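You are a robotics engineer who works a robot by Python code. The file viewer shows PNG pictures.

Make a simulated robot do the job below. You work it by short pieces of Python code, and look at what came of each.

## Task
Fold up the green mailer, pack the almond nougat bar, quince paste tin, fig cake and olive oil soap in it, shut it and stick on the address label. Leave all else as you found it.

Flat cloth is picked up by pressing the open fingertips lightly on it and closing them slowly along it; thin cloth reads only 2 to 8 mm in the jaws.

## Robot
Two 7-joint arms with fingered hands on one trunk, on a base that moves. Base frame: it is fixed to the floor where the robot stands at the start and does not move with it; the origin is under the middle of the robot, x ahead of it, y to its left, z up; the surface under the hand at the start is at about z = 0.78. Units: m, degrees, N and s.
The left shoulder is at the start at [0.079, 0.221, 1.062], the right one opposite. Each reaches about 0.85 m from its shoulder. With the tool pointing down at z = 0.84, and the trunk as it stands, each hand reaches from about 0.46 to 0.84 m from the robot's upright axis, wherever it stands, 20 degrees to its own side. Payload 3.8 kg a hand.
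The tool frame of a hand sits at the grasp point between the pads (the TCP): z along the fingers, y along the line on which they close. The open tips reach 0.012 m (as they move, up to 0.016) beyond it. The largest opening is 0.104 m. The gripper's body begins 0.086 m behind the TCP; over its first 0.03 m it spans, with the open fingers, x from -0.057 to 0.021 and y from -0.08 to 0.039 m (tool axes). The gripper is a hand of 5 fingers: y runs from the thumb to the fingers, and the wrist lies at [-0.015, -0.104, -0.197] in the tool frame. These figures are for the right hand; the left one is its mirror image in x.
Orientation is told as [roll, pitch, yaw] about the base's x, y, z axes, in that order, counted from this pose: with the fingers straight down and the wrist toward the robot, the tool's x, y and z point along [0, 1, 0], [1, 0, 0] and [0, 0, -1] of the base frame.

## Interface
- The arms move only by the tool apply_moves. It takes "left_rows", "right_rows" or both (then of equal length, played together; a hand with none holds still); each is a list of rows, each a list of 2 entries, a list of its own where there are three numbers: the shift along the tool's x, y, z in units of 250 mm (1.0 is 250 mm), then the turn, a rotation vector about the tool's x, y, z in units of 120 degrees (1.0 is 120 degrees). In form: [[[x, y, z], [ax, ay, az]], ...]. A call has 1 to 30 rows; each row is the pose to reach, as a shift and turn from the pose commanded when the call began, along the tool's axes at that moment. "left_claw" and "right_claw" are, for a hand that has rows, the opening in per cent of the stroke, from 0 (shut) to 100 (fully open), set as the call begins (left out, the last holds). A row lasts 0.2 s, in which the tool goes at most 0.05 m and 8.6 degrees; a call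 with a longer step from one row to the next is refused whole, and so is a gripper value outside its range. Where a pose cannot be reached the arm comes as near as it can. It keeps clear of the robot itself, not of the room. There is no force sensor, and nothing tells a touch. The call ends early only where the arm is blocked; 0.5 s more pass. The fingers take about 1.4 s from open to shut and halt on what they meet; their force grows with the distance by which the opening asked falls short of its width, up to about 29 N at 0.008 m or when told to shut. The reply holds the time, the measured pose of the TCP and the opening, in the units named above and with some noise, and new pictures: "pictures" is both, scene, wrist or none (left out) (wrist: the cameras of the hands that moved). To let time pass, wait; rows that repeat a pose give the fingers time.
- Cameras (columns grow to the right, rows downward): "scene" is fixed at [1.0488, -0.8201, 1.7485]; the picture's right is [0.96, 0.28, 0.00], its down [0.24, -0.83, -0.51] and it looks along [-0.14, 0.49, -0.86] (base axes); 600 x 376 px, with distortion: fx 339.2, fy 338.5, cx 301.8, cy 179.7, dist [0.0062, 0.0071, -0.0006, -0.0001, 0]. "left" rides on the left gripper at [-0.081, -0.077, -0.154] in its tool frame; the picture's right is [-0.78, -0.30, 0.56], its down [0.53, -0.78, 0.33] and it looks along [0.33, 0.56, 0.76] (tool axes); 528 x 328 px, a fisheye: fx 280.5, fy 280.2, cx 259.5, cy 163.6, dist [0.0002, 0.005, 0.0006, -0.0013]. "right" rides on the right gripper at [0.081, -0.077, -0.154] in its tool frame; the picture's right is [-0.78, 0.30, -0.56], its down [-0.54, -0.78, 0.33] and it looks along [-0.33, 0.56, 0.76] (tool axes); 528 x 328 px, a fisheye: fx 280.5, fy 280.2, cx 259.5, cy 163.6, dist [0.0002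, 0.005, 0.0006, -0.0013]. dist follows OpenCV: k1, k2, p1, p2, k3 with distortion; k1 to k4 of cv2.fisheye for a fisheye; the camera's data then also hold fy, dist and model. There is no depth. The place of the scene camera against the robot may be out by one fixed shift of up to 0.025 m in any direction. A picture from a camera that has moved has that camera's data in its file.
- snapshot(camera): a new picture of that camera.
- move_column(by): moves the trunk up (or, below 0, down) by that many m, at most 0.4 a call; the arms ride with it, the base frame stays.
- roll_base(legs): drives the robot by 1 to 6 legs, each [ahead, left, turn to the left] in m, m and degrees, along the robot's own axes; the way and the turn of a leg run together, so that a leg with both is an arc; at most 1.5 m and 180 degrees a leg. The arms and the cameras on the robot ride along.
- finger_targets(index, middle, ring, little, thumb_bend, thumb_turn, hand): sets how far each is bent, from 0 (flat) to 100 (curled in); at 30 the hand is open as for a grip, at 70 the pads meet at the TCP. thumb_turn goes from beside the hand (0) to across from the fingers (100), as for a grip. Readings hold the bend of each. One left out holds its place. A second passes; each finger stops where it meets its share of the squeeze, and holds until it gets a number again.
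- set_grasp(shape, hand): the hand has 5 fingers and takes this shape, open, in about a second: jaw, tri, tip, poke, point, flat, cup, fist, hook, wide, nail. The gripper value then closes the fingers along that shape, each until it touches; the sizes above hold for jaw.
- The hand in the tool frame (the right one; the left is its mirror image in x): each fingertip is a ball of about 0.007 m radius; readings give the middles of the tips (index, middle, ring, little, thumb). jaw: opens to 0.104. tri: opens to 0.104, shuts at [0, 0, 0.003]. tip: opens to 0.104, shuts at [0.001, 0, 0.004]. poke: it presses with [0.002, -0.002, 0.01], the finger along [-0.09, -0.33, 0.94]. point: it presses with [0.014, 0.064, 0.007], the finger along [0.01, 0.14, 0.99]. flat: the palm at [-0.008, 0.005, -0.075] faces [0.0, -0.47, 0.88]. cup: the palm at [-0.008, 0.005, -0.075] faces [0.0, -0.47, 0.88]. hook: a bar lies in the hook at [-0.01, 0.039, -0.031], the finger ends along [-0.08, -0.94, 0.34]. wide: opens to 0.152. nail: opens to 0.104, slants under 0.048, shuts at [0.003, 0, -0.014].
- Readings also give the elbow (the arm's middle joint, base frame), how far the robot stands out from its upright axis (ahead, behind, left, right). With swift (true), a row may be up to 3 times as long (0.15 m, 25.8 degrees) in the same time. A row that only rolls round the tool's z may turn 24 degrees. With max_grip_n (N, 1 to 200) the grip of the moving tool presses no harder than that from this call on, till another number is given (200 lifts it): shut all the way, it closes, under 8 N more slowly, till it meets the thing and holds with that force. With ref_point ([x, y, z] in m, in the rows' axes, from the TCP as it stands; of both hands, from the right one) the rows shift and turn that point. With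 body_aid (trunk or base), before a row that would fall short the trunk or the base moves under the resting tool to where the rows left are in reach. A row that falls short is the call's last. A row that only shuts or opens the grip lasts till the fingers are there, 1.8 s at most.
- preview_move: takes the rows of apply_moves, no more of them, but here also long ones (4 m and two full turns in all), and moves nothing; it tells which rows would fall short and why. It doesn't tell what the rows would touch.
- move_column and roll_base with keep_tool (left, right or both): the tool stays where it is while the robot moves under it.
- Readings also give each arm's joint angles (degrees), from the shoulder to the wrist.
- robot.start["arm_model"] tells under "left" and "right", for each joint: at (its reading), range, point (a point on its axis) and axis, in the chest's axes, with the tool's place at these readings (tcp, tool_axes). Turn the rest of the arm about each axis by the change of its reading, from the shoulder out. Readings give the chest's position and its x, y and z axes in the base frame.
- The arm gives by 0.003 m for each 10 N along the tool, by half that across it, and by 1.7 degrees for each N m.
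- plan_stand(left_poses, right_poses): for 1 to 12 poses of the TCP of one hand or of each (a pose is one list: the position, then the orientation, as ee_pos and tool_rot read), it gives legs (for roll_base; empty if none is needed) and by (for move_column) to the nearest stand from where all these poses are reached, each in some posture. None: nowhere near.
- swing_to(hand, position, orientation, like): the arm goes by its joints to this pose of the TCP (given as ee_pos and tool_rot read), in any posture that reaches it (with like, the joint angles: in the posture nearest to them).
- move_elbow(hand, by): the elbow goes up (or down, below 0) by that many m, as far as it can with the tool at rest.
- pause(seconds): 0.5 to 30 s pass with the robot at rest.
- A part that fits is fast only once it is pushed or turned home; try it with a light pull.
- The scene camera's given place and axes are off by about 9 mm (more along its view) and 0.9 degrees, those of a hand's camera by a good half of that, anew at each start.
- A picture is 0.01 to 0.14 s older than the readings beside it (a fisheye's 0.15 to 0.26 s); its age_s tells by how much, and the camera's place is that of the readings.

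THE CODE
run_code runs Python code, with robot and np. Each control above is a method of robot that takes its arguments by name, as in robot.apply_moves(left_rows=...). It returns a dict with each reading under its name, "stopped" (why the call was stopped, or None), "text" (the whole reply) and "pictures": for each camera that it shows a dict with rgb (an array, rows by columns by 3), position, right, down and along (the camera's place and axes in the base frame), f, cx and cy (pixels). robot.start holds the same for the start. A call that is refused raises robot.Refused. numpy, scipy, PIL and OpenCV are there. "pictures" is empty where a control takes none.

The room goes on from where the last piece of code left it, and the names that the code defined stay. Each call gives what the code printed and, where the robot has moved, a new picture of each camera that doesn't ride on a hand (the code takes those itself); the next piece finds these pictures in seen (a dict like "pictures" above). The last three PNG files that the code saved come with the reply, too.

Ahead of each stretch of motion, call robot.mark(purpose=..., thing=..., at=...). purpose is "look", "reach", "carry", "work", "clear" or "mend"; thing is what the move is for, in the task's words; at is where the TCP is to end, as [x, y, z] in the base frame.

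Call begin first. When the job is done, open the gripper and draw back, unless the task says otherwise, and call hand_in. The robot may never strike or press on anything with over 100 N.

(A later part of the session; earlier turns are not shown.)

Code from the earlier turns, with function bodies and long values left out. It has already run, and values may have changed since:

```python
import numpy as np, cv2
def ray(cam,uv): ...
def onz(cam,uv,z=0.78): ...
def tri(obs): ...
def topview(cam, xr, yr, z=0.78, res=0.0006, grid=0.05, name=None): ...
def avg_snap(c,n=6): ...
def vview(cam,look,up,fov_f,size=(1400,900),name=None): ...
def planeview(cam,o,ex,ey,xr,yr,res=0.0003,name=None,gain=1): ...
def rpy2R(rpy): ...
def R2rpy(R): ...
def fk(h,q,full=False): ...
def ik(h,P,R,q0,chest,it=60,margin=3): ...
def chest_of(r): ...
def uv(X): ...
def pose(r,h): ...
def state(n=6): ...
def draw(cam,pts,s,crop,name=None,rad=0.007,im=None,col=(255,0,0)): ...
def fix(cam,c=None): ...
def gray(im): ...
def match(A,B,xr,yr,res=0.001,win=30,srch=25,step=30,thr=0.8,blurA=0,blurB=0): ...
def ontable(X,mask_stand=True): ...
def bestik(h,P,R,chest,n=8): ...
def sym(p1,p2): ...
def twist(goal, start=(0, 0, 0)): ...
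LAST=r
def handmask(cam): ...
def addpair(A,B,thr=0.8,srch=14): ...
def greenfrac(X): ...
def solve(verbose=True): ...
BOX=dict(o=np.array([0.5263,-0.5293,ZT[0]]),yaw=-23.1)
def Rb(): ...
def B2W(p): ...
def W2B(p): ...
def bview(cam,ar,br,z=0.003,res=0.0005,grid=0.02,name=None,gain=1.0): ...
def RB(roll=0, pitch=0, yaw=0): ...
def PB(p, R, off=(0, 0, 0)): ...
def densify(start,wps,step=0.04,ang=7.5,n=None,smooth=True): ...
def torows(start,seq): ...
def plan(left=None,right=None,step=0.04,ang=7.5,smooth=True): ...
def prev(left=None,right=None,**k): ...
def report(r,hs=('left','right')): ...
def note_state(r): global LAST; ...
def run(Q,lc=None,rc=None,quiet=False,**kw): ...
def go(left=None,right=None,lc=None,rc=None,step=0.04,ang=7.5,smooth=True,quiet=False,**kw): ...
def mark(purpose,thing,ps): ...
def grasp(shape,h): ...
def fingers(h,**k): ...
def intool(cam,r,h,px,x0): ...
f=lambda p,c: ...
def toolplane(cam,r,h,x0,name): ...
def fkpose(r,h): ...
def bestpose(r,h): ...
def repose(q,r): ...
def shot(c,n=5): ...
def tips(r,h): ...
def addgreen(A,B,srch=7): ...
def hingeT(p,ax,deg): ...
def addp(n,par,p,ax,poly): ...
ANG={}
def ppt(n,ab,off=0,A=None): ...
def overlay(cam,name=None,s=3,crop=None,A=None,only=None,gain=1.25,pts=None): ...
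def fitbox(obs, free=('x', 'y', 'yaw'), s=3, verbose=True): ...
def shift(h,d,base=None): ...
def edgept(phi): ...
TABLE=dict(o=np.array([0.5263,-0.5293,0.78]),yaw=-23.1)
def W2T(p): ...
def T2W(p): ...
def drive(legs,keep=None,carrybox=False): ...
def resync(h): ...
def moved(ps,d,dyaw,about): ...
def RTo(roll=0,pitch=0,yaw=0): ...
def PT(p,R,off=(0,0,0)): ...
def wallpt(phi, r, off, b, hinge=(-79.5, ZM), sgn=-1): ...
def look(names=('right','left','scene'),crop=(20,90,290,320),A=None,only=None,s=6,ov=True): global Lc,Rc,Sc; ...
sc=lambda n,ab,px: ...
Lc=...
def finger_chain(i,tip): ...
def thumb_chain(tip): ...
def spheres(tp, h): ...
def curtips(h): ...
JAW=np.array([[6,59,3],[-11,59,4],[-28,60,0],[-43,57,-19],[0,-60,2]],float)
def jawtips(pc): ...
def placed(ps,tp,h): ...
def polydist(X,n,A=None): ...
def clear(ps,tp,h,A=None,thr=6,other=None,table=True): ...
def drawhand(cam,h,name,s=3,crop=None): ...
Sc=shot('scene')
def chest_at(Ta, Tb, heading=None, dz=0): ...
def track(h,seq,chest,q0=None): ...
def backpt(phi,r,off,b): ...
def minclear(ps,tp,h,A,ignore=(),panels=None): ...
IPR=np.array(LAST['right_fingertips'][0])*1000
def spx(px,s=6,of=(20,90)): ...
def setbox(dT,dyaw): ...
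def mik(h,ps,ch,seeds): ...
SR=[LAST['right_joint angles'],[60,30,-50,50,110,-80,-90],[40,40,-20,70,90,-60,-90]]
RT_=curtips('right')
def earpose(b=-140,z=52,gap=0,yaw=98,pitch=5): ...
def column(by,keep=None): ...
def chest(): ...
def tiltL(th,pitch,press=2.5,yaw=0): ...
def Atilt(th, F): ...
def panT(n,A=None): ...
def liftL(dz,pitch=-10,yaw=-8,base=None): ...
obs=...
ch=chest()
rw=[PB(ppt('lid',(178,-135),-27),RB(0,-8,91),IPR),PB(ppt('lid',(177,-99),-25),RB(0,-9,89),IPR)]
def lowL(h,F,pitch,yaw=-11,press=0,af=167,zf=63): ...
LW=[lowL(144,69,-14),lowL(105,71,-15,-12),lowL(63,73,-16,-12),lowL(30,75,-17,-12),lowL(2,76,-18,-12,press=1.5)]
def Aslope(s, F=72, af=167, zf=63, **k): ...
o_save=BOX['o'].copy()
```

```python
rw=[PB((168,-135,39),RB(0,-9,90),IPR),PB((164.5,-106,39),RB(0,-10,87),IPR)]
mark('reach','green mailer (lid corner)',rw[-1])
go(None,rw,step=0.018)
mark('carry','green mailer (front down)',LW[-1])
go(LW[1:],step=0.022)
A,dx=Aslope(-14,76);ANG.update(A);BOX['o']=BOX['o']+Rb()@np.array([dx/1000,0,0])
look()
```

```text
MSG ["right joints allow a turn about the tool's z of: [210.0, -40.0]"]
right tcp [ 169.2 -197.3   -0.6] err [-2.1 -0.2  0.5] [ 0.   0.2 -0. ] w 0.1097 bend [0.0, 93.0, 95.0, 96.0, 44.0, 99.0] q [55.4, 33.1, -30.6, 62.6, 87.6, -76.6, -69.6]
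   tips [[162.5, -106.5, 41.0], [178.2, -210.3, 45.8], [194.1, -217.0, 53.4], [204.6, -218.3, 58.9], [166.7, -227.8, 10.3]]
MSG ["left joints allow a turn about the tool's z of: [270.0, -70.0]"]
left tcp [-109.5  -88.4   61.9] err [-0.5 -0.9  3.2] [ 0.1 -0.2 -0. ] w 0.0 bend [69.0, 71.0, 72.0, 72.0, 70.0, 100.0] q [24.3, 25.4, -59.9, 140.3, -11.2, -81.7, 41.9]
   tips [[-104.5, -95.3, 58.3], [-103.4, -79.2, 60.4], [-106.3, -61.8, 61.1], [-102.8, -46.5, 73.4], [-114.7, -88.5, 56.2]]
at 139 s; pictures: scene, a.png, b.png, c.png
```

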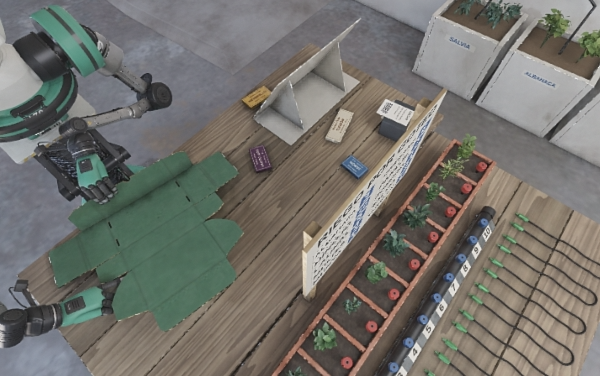

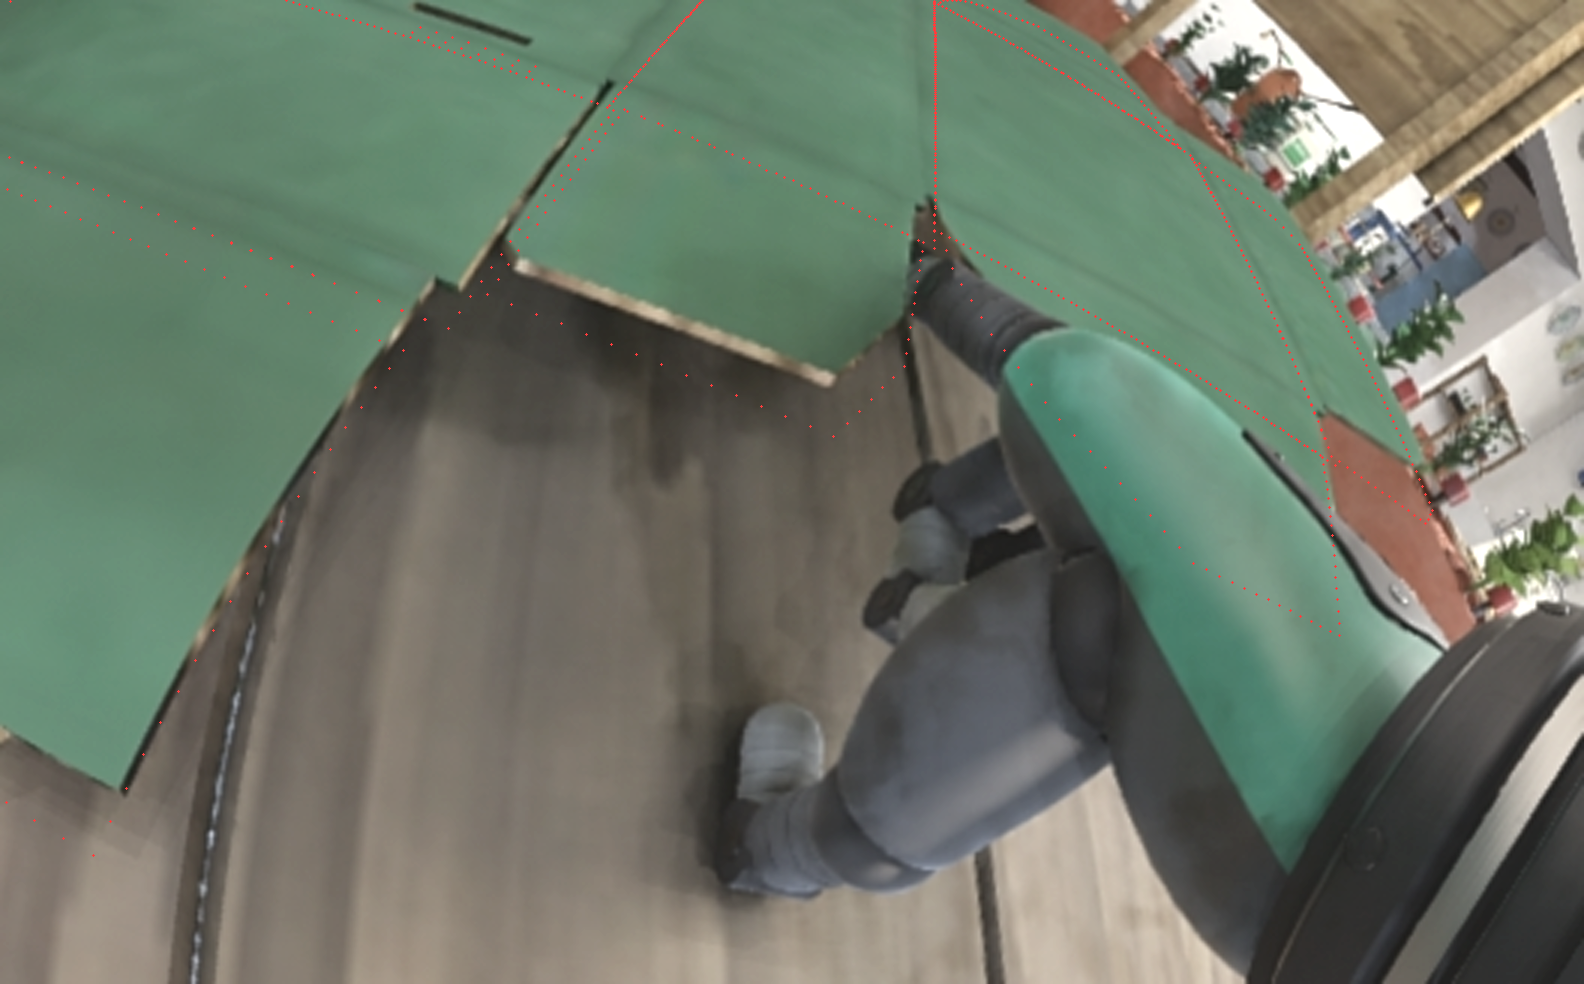

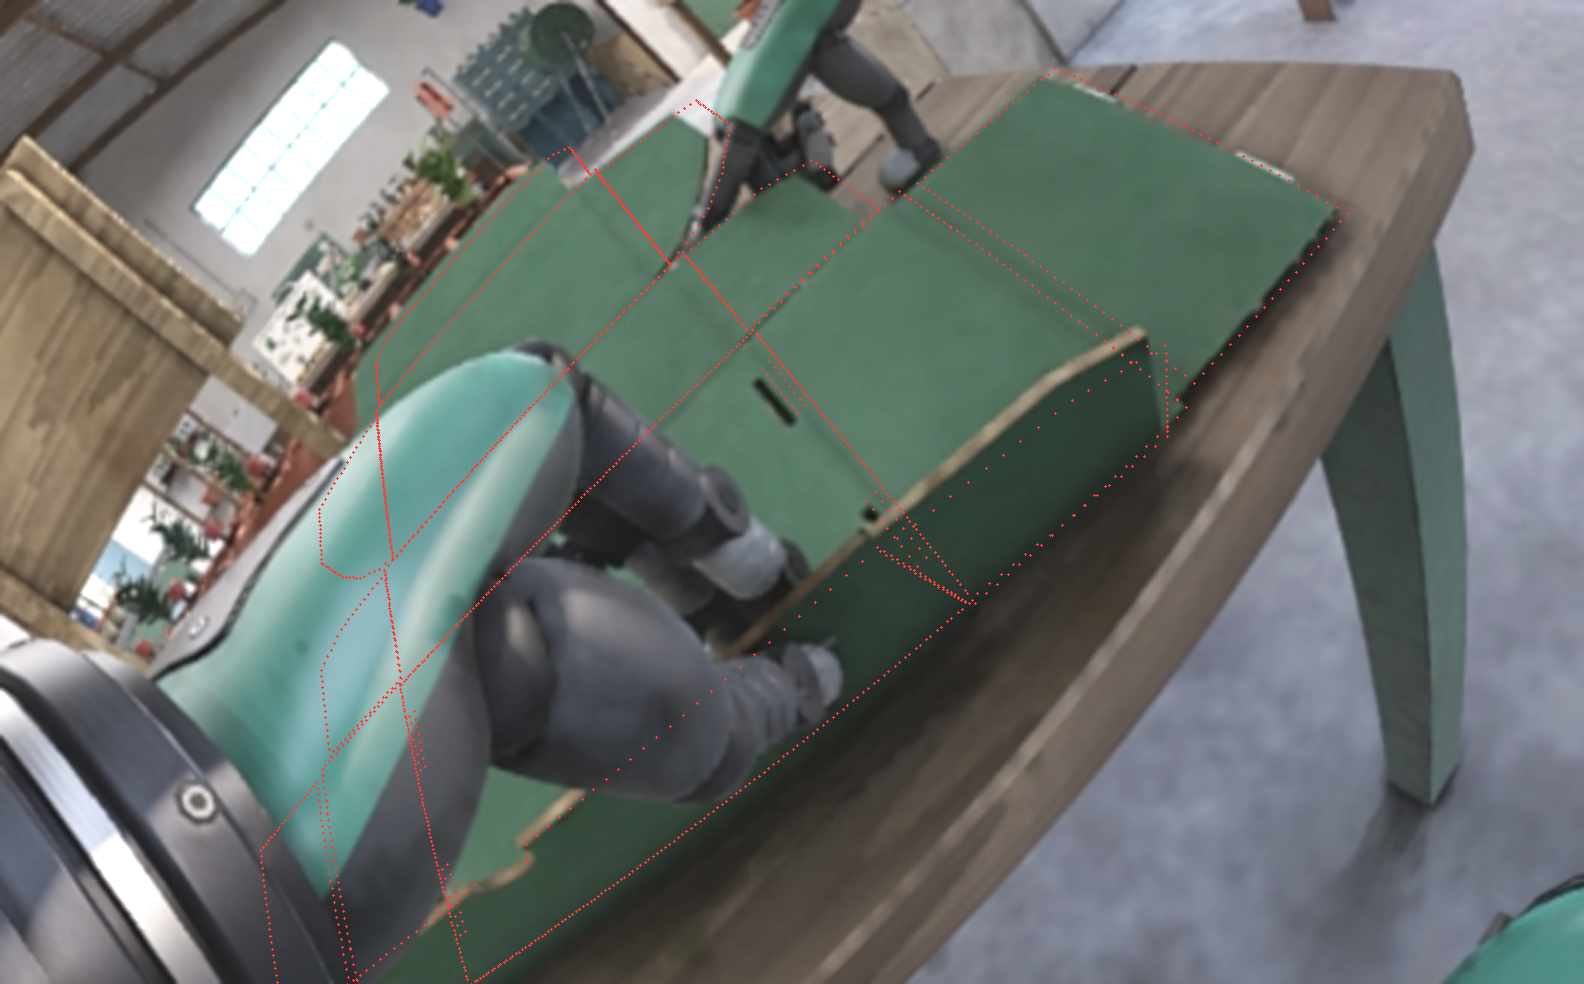

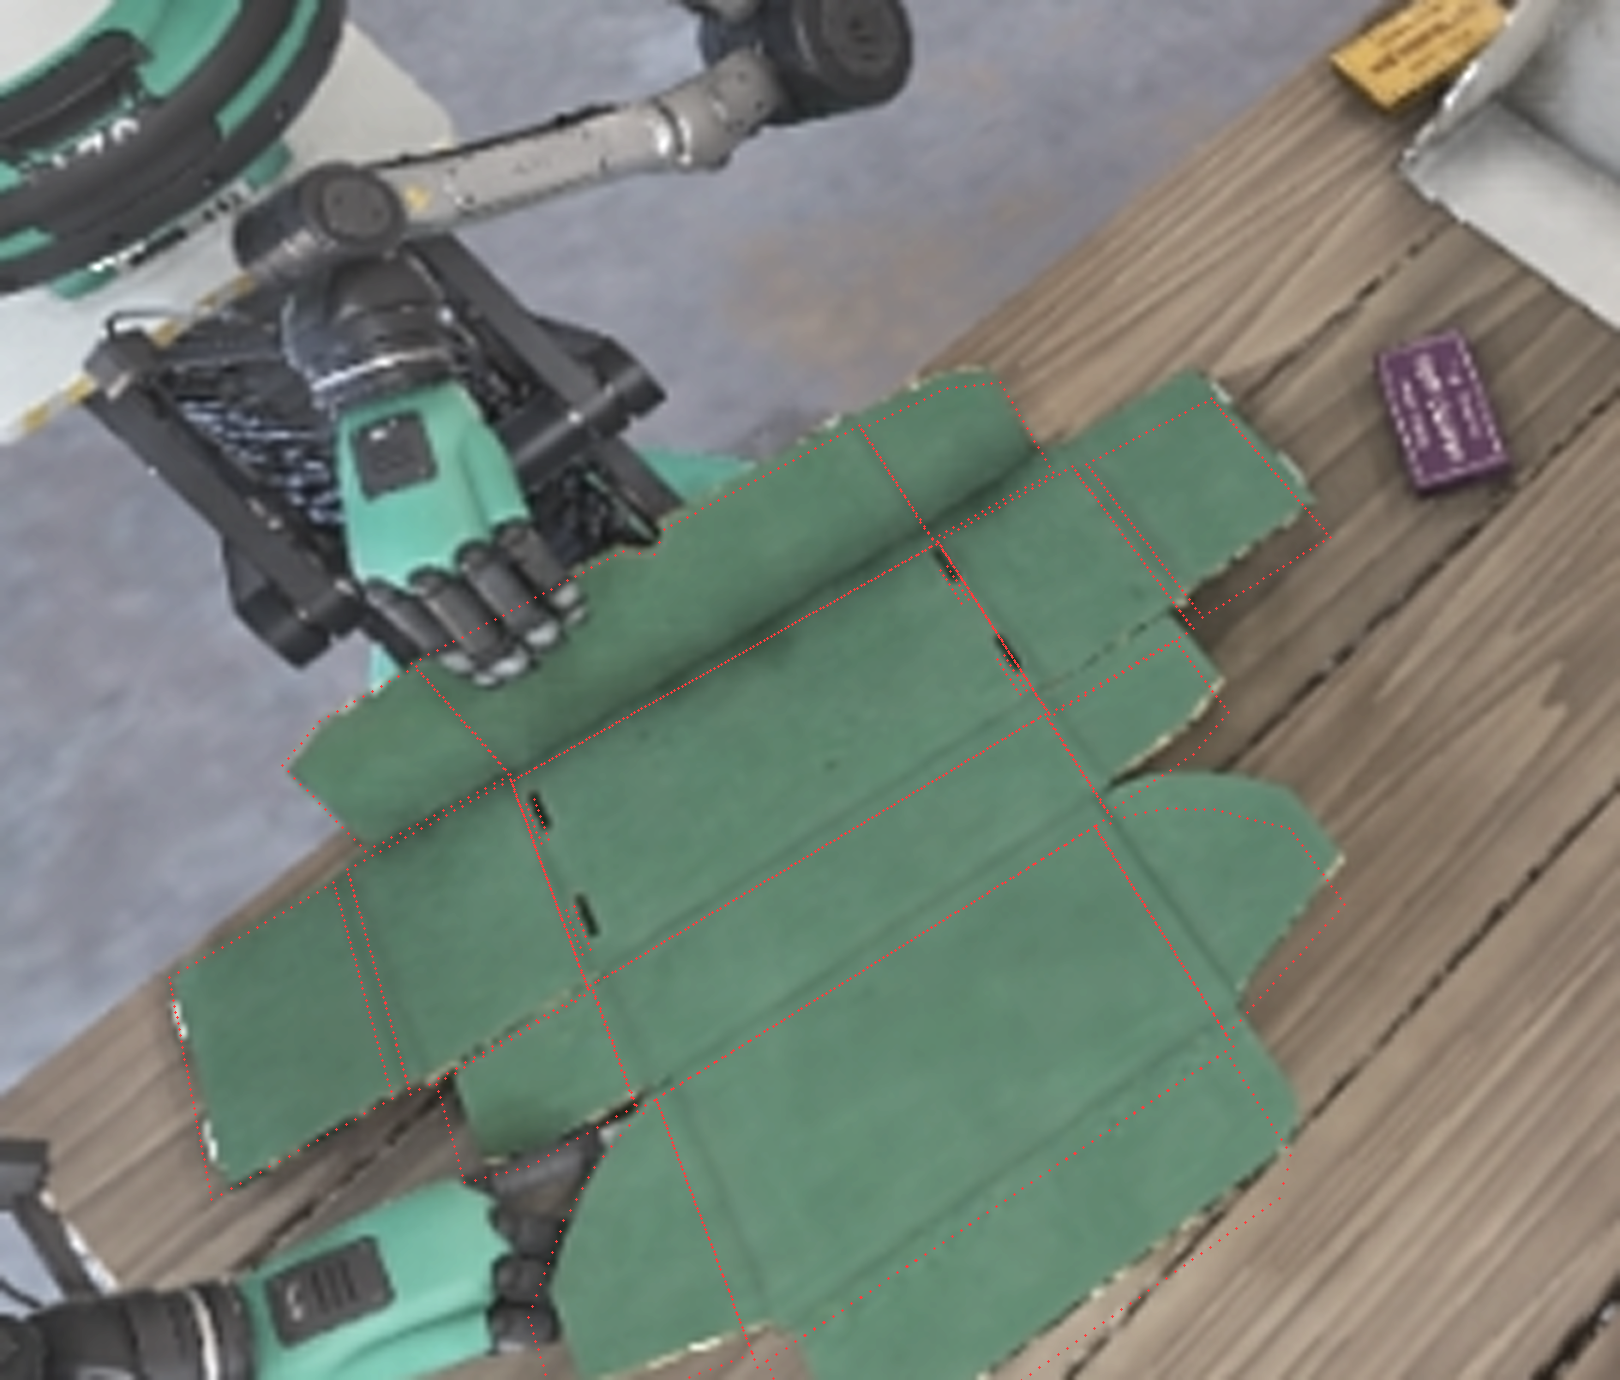

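```python
obs=[sc('iR',(74,-295),(226,1191)),sc('iR',(-74,-295),(173,972)),sc('iL',(-74,295),(1193,368)),sc('iL',(74,295),(1315,503)),sc('dL',(286,187),(1342,858)),sc('eBL',(145,196),(1221,682)),sc('eFL',(-146,196),(994,368)),sc('eFR',(-146,-196),(289,772)),sc('lid',(163,-112),(657,1090)),sc('lid',(163,112),(1103,789)),sc('lid',(317,112),(1238,1000)),sc('lid',(317,-112),(775,1318)),
(Rc,'eBR',(145,-196),(833,380)),(Rc,'eBR',(83,-196),(517,264)),(Rc,'lid',(163,-112),(930,199)),(Rc,'iR',(74,-295),(123,790)),(Rc,'oR',(81,-122.5),(608,82)),(Rc,'lid',(317,-112),(1320,412)),
(Lc,'iR',(-74,-295),(1336,209)),(Lc,'iR',(74,-295),(1040,79)),(Lc,'dR',(286,-187),(672,116)),(Lc,'eBR',(145,-196),(797,173)),(Lc,'eFR',(-146,-196),(1142,331)),(Lc,'eFR',(-160.5,-120.5),(866,532))]
fitbox(obs,free=('x','y','yaw','rx','ry','tz','F','B','lid','eFR','eBR','dR'))
print(W2T(BOX['o']),BOX['yaw']-TABLE['yaw']);report(LAST)
for n,ab in (('lid',(176,-104)),('lid',(176,104)),('iR',(-74,-295)),('iL',(-74,295)),('base',(-79.5,-90))):print(n,ab,ppt(n,ab).round(0))
print(clear(bestpose(LAST,'right'),curtips('right'),'right'))
overlay(Rc,'a.png');overlay(Sc,'c.png',5,(0,90,290,360))
```

```text
{'x': 456.0, 'y': -518.3, 'yaw': -34.2, 'rx': -0.3, 'ry': -14.4, 'tz': 18.9, 'F': 83.0, 'B': 1.3, 'lid': -1.5, 'eFR': -3.3, 'eBR': -1.6, 'dR': -0.8} res px [0.0, -0.3, 0.0, 0.7, 0.7, 1.3, 1.1, 0.3, 1.5, -0.4, 1.0, -1.1, -0.1, 0.1, -1.1, -0.9, 2.0, -3.1, -0.8, 0.2, 1.5, -0.6, 1.5, 1.4, 0.1, 1.1, -7.5, -0.8, -1.5, -4.6, 0.9, 1.4, -0.1, -0.3, 1.0, 0.3, 1.1, 1.6, -0.3, -1.6, 0.9, -0.7, -0.5, 0.0, 0.4, -0.7, -2.8, 1.2]
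[-68.9664431  -17.49962785   0.        ] -11.083638867275077
left tcp [-100.5  -89.4   61.9] err [-0.5 -0.9  3.2] [ 0.1 -0.2 -0. ] w 0.0 bend [69.0, 71.0, 72.0, 72.0, 70.0, 100.0] q [24.3, 25.4, -59.9, 140.3, -11.2, -81.7, 41.9]
   tips [[-95.8, -96.5, 58.3], [-94.1, -80.4, 60.4], [-96.4, -62.9, 61.1], [-92.3, -47.8, 73.4], [-105.7, -89.4, 56.2]]
right tcp [ 173.7 -208.2   -0.2] err [-2.4  0.4  0.9] [ 0.1 -0.  -0.1] w 0.1115 bend [0.0, 93.0, 95.0, 96.0, 44.0, 99.0] q [55.3, 33.0, -30.7, 62.5, 87.6, -76.5, -69.8]
   tips [[168.9, -115.8, 43.2], [181.4, -221.3, 45.4], [197.0, -228.6, 53.0], [207.5, -230.2, 58.5], [169.3, -238.3, 9.9]]
lid (176, -104) [ 169. -104.   67.]
lid (176, 104) [170. 104.  66.]
iR (-74, -295) [ -73. -295.    5.]
iL (-74, 295) [-71. 295.  -0.]
base (-79.5, -90) [-78. -90.   1.]
{'i1-eBR': 3, 'i2-eBR': 3, 'i1-dR': 5, 'i3-dR': 6, 'i2-dR': 3, 't2-table': 2, 't3-table': 2}
at 139 s; pictures: a.png, c.png
```

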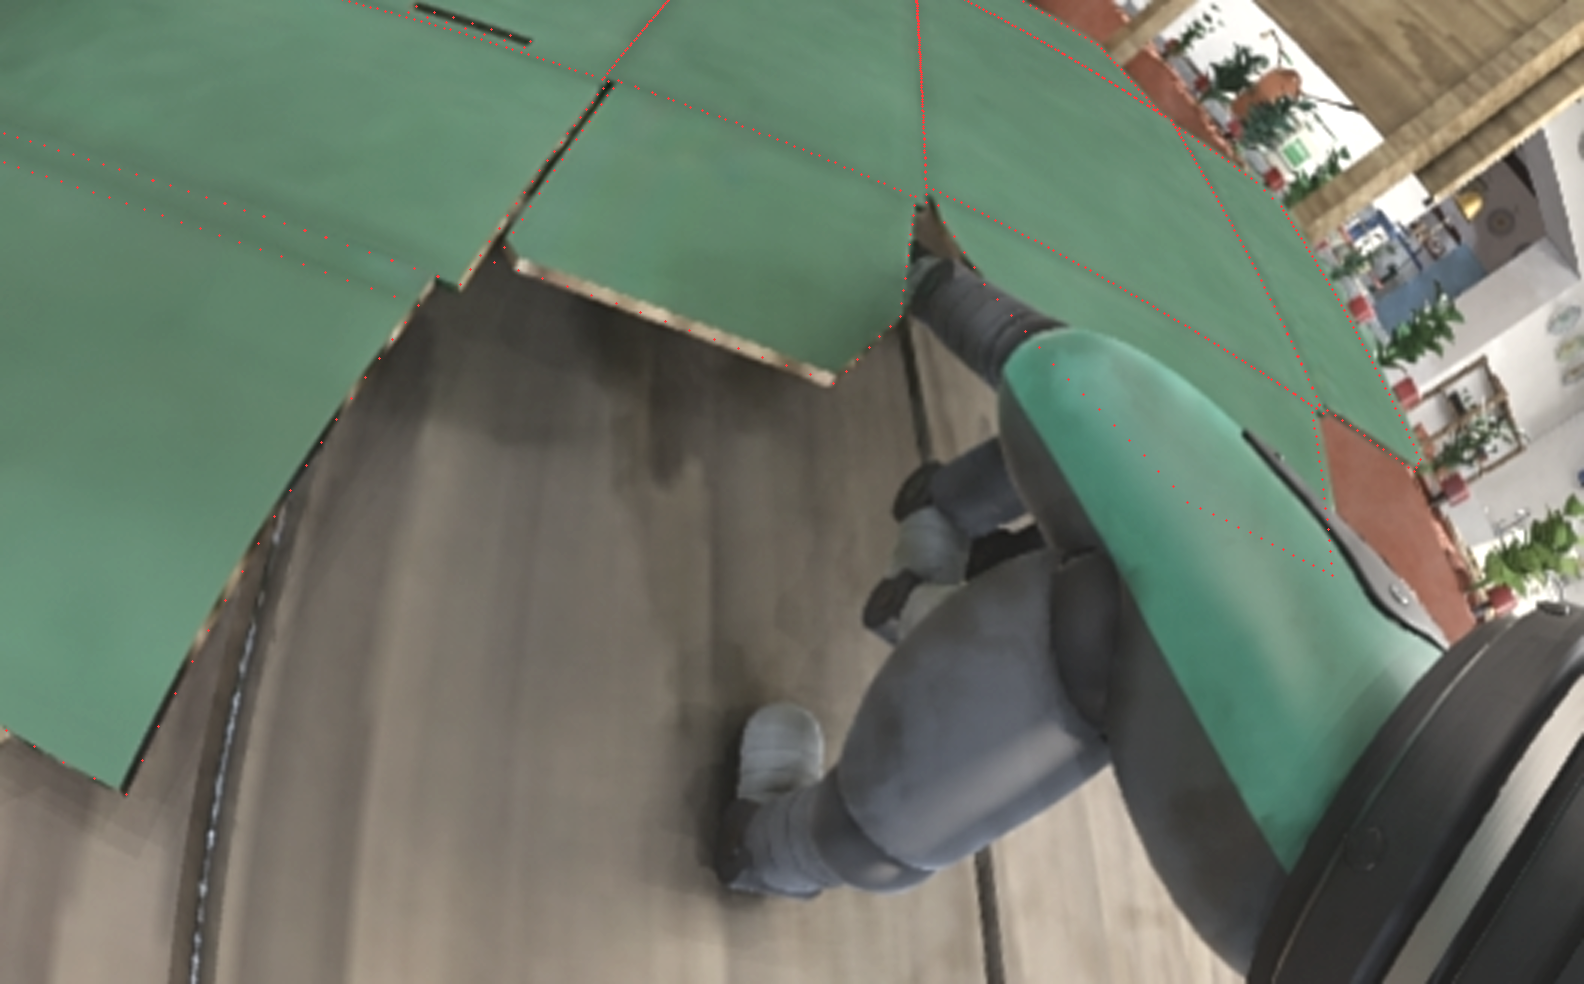

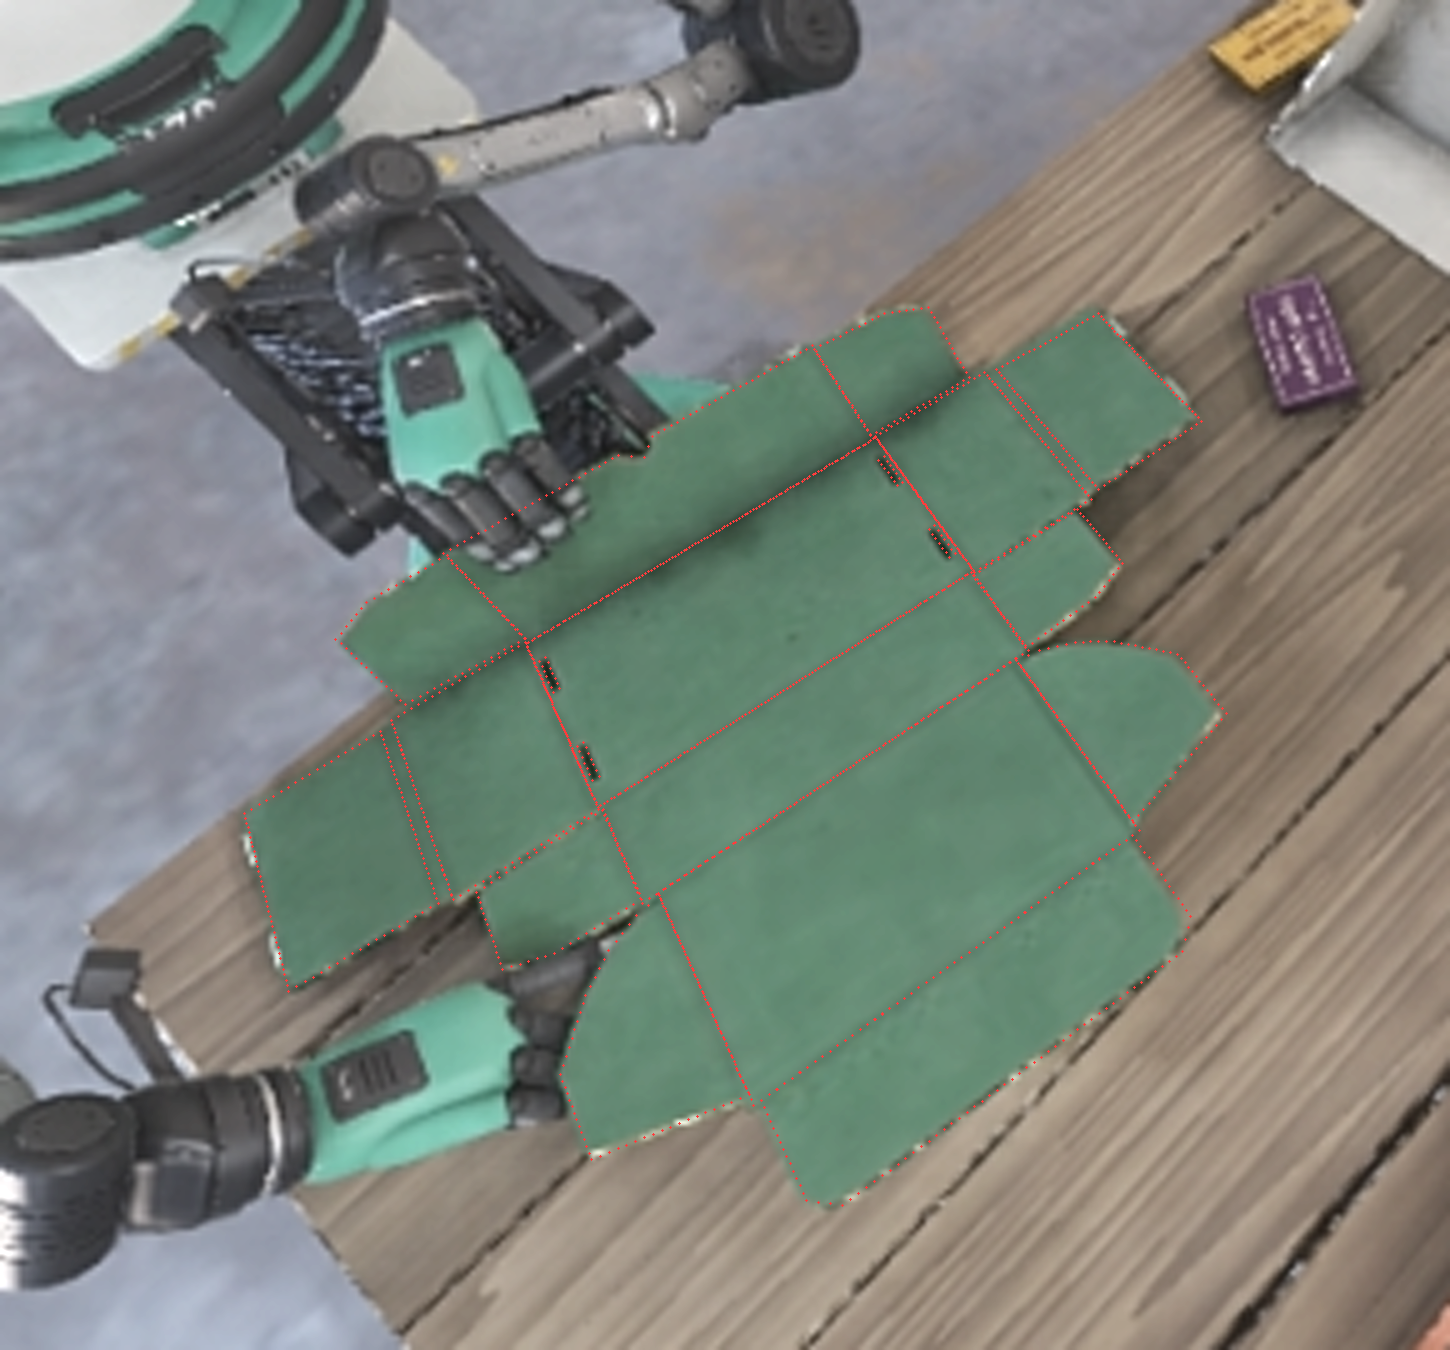

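```python
BOX['o']=B2W(np.array([0.0015,0,0]));ANG.update(rx=0,ry=0,tz=0,tilt=14.4,B=0,lid=0,eBR=0,dR=0,eFR=-3)
RT_=curtips('right');ch=chest()
def fing(A,pt,yw,b=-104,al=177.5,want=1.5):
    for off in np.arange(8.8,35,0.5):
        ps=PB(ppt('lid',(al,b),-off,A),RB(0,pt,yw),IPR);c=clear(ps,RT_,'right',A,thr=9)
        m=min([v for k,v in c.items() if k.endswith('dR') or k.endswith('eBR')]+[9])
        if m>=want:return ps,off,c
    return ps,off,c
S1=[(14.4,0,-10,89,-114),(11,14,-14,90,-111),(7,28,-18,91,-108),(3.5,40,-21,92,-106),(0,52,-23,93,-104),(0,70,-23,95,-104),(0,90,-20,96,-104),(0,110,-15,98,-104),(0,128,-10,99,-104)]
RW=[]
for tl,ph,pt,yw,b in S1:
    A=dict(ANG,tilt=tl,B=ph);ps,off,c=fing(A,pt,yw,b);RW.append(ps)
    print(tl,ph,off,(W2B(ps[0]+ps[1]@IPR/1000)*1000).round(0),{k:v for k,v in c.items() if v<4},mik('right',ps,ch,SR))
def holdL(tl,press,yaw=-3,pitch=0,a=-12,b=-90):
    p=ppt('base',(a,b),9.3,dict(ANG,tilt=tl));p[2]-=press
    return PB(p,RB(0,pitch,yaw),(2.5,59,3.5))
for tl,F in ((14.4,85),(14.4,95),(7,85),(0,85)):
    h_=holdL(tl,0);print(tl,F,clear(h_,JAW,'left',dict(ANG,tilt=tl,F=F)),track('left',[h_],ch))
print(clear(holdL(0,0),JAW,'left',dict(ANG,tilt=0,F=88,B=130),thr=25,other=(RW[-1],RT_,'right')))
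```

```text
14.4 0 31.3 [ 177. -114.   35.] {'i1-dR': 2, 'r1-dR': 3, 'i2-dR': 2, 't2-table': -3, 't3-table': -3} (0, 0, [68, 34, -51, 50, 104, -73, -79])
11 14 28.8 [ 178. -111.   47.] {'i1-dR': 2, 'i2-dR': 3, 't2-table': -1, 't3-table': 0} (0, 0, [68, 33, -50, 47, 107, -74, -82])
7 28 24.8 [ 173. -108.   57.] {'i1-dR': 2, 'i2-dR': 3, 't2-table': -1, 't3-table': 0} (0, 0, [67, 33, -48, 46, 110, -75, -85])
3.5 40 21.3 [ 165. -106.   64.] {'i1-dR': 2, 'i2-dR': 3, 't2-table': -2, 't3-table': -1} (0, 0, [66, 33, -47, 47, 113, -76, -87])
0 52 17.8 [ 154. -104.   68.] {'i1-dR': 2, 'i2-dR': 3, 't2-table': -2, 't3-table': -1} (0, 0, [64, 34, -47, 50, 115, -76, -87])
0 70 12.8 [ 125. -104.   90.] {'i3-lid': 2, 'i1-dR': 2, 'i3-dR': 2, 'i2-dR': 2} (0, 0, [61, 40, -46, 62, 116, -74, -82])
0 90 10.8 [  90. -104.  100.] {'i3-lid': 1, 'i3-dR': 2, 'i2-dR': 2} (0, 0, [58, 47, -47, 76, 115, -72, -75])
0 110 8.8 [  54. -104.   97.] {'i3-lid': 0, 'i3-dR': 2} (0, 0, [57, 52, -48, 87, 112, -71, -70])
0 128 8.8 [  26. -104.   84.] {'i3-lid': 1} (0, 0, [56, 55, -50, 94, 108, -70, -65])
14.4 85 {'i3-base': 1, 'm3-base': 0, 'r3-base': 4, 't2-F': 5, 't0-F': 0} [(0, 0, [30, 11, -54, 125, -3, -100, 42])]
14.4 95 {'i3-base': 1, 'm3-base': 0, 'r3-base': 4} [(0, 0, [30, 11, -54, 125, -3, -100, 42])]
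7 85 {'i3-base': 1, 'm3-base': 0, 'r3-base': 4, 't0-F': -1} [(0, 0, [29, 11, -54, 124, -3, -98, 42])]
0 85 {'i3-base': 1, 'm3-base': 0, 'r3-base': 4, 't0-F': 4, 'i3-table': 4, 'm3-table': 3, 't3-table': 5} [(0, 0, [29, 12, -54, 123, -3, -97, 43])]
{'m2-base': 18, 'r3-base': 4, 'i2-base': 21, 'i3-base': 1, 'r2-base': 23, 'm3-base': 0, 'l3-base': 23, 'r1-F': 19, 'i1-F': 16, 'palm-F': 4, 't0-F': 8, 'm1-F': 19, 'l1-F': 14, 'm2-lid': 22, 'r1-lid': 23, 'r2-lid': 23, 'm1-lid': 22, 'l1-lid': 25, 'wrist-lid': 21, 'wrist-tuck': 14, 'i1-eFR': 22, 'palm-eFR': 16, 't0-eFR': 22, 'i3-oR': 17, 'm2-table': 21, 'r3-table': 7, 'i2-table': 24, 'i3-table': 4, 't3-table': 5, 't2-table': 25, 'm3-table': 3}
at 139 s; pictures: none, as the robot has not moved
```

```python
S1=[(14.4,0,-10,88,-115,170),(11,14,-13,89,-112,171),(7,28,-17,90,-108,171.5),(3.5,40,-20,91,-106,172),(0,52,-22,92,-104,173),(0,70,-23,94,-104,174),(0,90,-20,96,-104,175),(0,110,-15,98,-104,175),(0,127,-10,99,-104,175)]
RW=[]
for tl,ph,pt,yw,b,al in S1:
    A=dict(ANG,tilt=tl,B=ph);ps,off,c=fing(A,pt,yw,b,al,want=1.5 if ph<60 else 1);RW.append(ps)
    print(tl,ph,off,(W2B(ps[0]+ps[1]@IPR/1000)*1000).round(0),{k:v for k,v in c.items() if v<4})
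nud=[PB((-95,-89,62),RB(0,-12,-10)),PB((-85,-89,64),RB(0,-7,-8))]
mark('work','green mailer (front wall)',nud[-1])
go(nud,step=0.008,ang=4)
h0=holdL(14.4,-2)
mark('reach','green mailer (floor panel)',h0)
go([shift('left',(2,0,0),(nud[-1][0],RB(0,-4,-5))),h0],lc=100,step=0.006)
ANG['F']=88
look()
```

```text
14.4 0 26.3 [ 169. -115.   38.] {'i2-dR': 2, 'i1-dR': 3, 't2-table': 0, 't3-table': 0}
11 14 26.8 [ 171. -112.   47.] {'i1-dR': 2, 'i2-dR': 2, 't2-table': 1, 't3-table': 1}
7 28 24.3 [ 168. -108.   54.] {'i1-dR': 2, 'i2-dR': 2, 't2-table': -1, 't3-table': -1}
3.5 40 21.3 [ 161. -106.   60.] {'i1-dR': 2, 'i2-dR': 2, 't2-table': -3, 't3-table': -2}
0 52 18.8 [ 152. -104.   64.] {'i1-dR': 2, 'i2-dR': 2, 't2-table': -3, 't3-table': -3}
0 70 12.8 [ 124. -104.   86.] {'i3-lid': 2, 'i1-dR': 1, 'i3-dR': 2, 'i2-dR': 1}
0 90 9.8 [  89. -104.   97.] {'i3-lid': 0, 'i1-dR': 3, 'i3-dR': 1, 'i2-dR': 1}
0 110 8.8 [  55. -104.   95.] {'i3-lid': 0, 'i3-dR': 2}
0 127 8.8 [  29. -104.   83.] {'i3-lid': 1}
MSG ["left joints allow a turn about the tool's z of: [250.0, -40.0]"]
left tcp [-84.4 -90.2  65.2] err [ 0.6 -1.2  1.2] [ 0.2 -0.  -0.1] w 0.0 bend [70.0, 71.0, 72.0, 72.0, 70.0, 100.0] q [29.6, 13.8, -55.3, 133.0, -4.1, -97.7, 39.4]
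   tips [[-80.8, -96.7, 61.2], [-79.6, -80.3, 61.4], [-80.8, -63.6, 64.4], [-78.6, -48.4, 76.9], [-92.5, -89.1, 60.7]]
MSG ["left joints allow a turn about the tool's z of: [240.0, -30.0]"]
left tcp [-74.5 -92.   34.9] err [ 1.  -2.6  1.8] [ 0.1 -0.2 -0.2] w 0.0944 bend [34.0, 34.0, 36.0, 37.0, 34.0, 98.0] q [30.3, 10.4, -54.5, 125.4, -2.8, -100.2, 42.3]
   tips [[-21.1, -100.3, 30.8], [-20.8, -84.4, 31.6], [-21.2, -66.6, 33.2], [-20.9, -52.4, 50.0], [-130.8, -88.5, 32.6]]
at 150 s; pictures: scene, a.png, b.png, c.png
```

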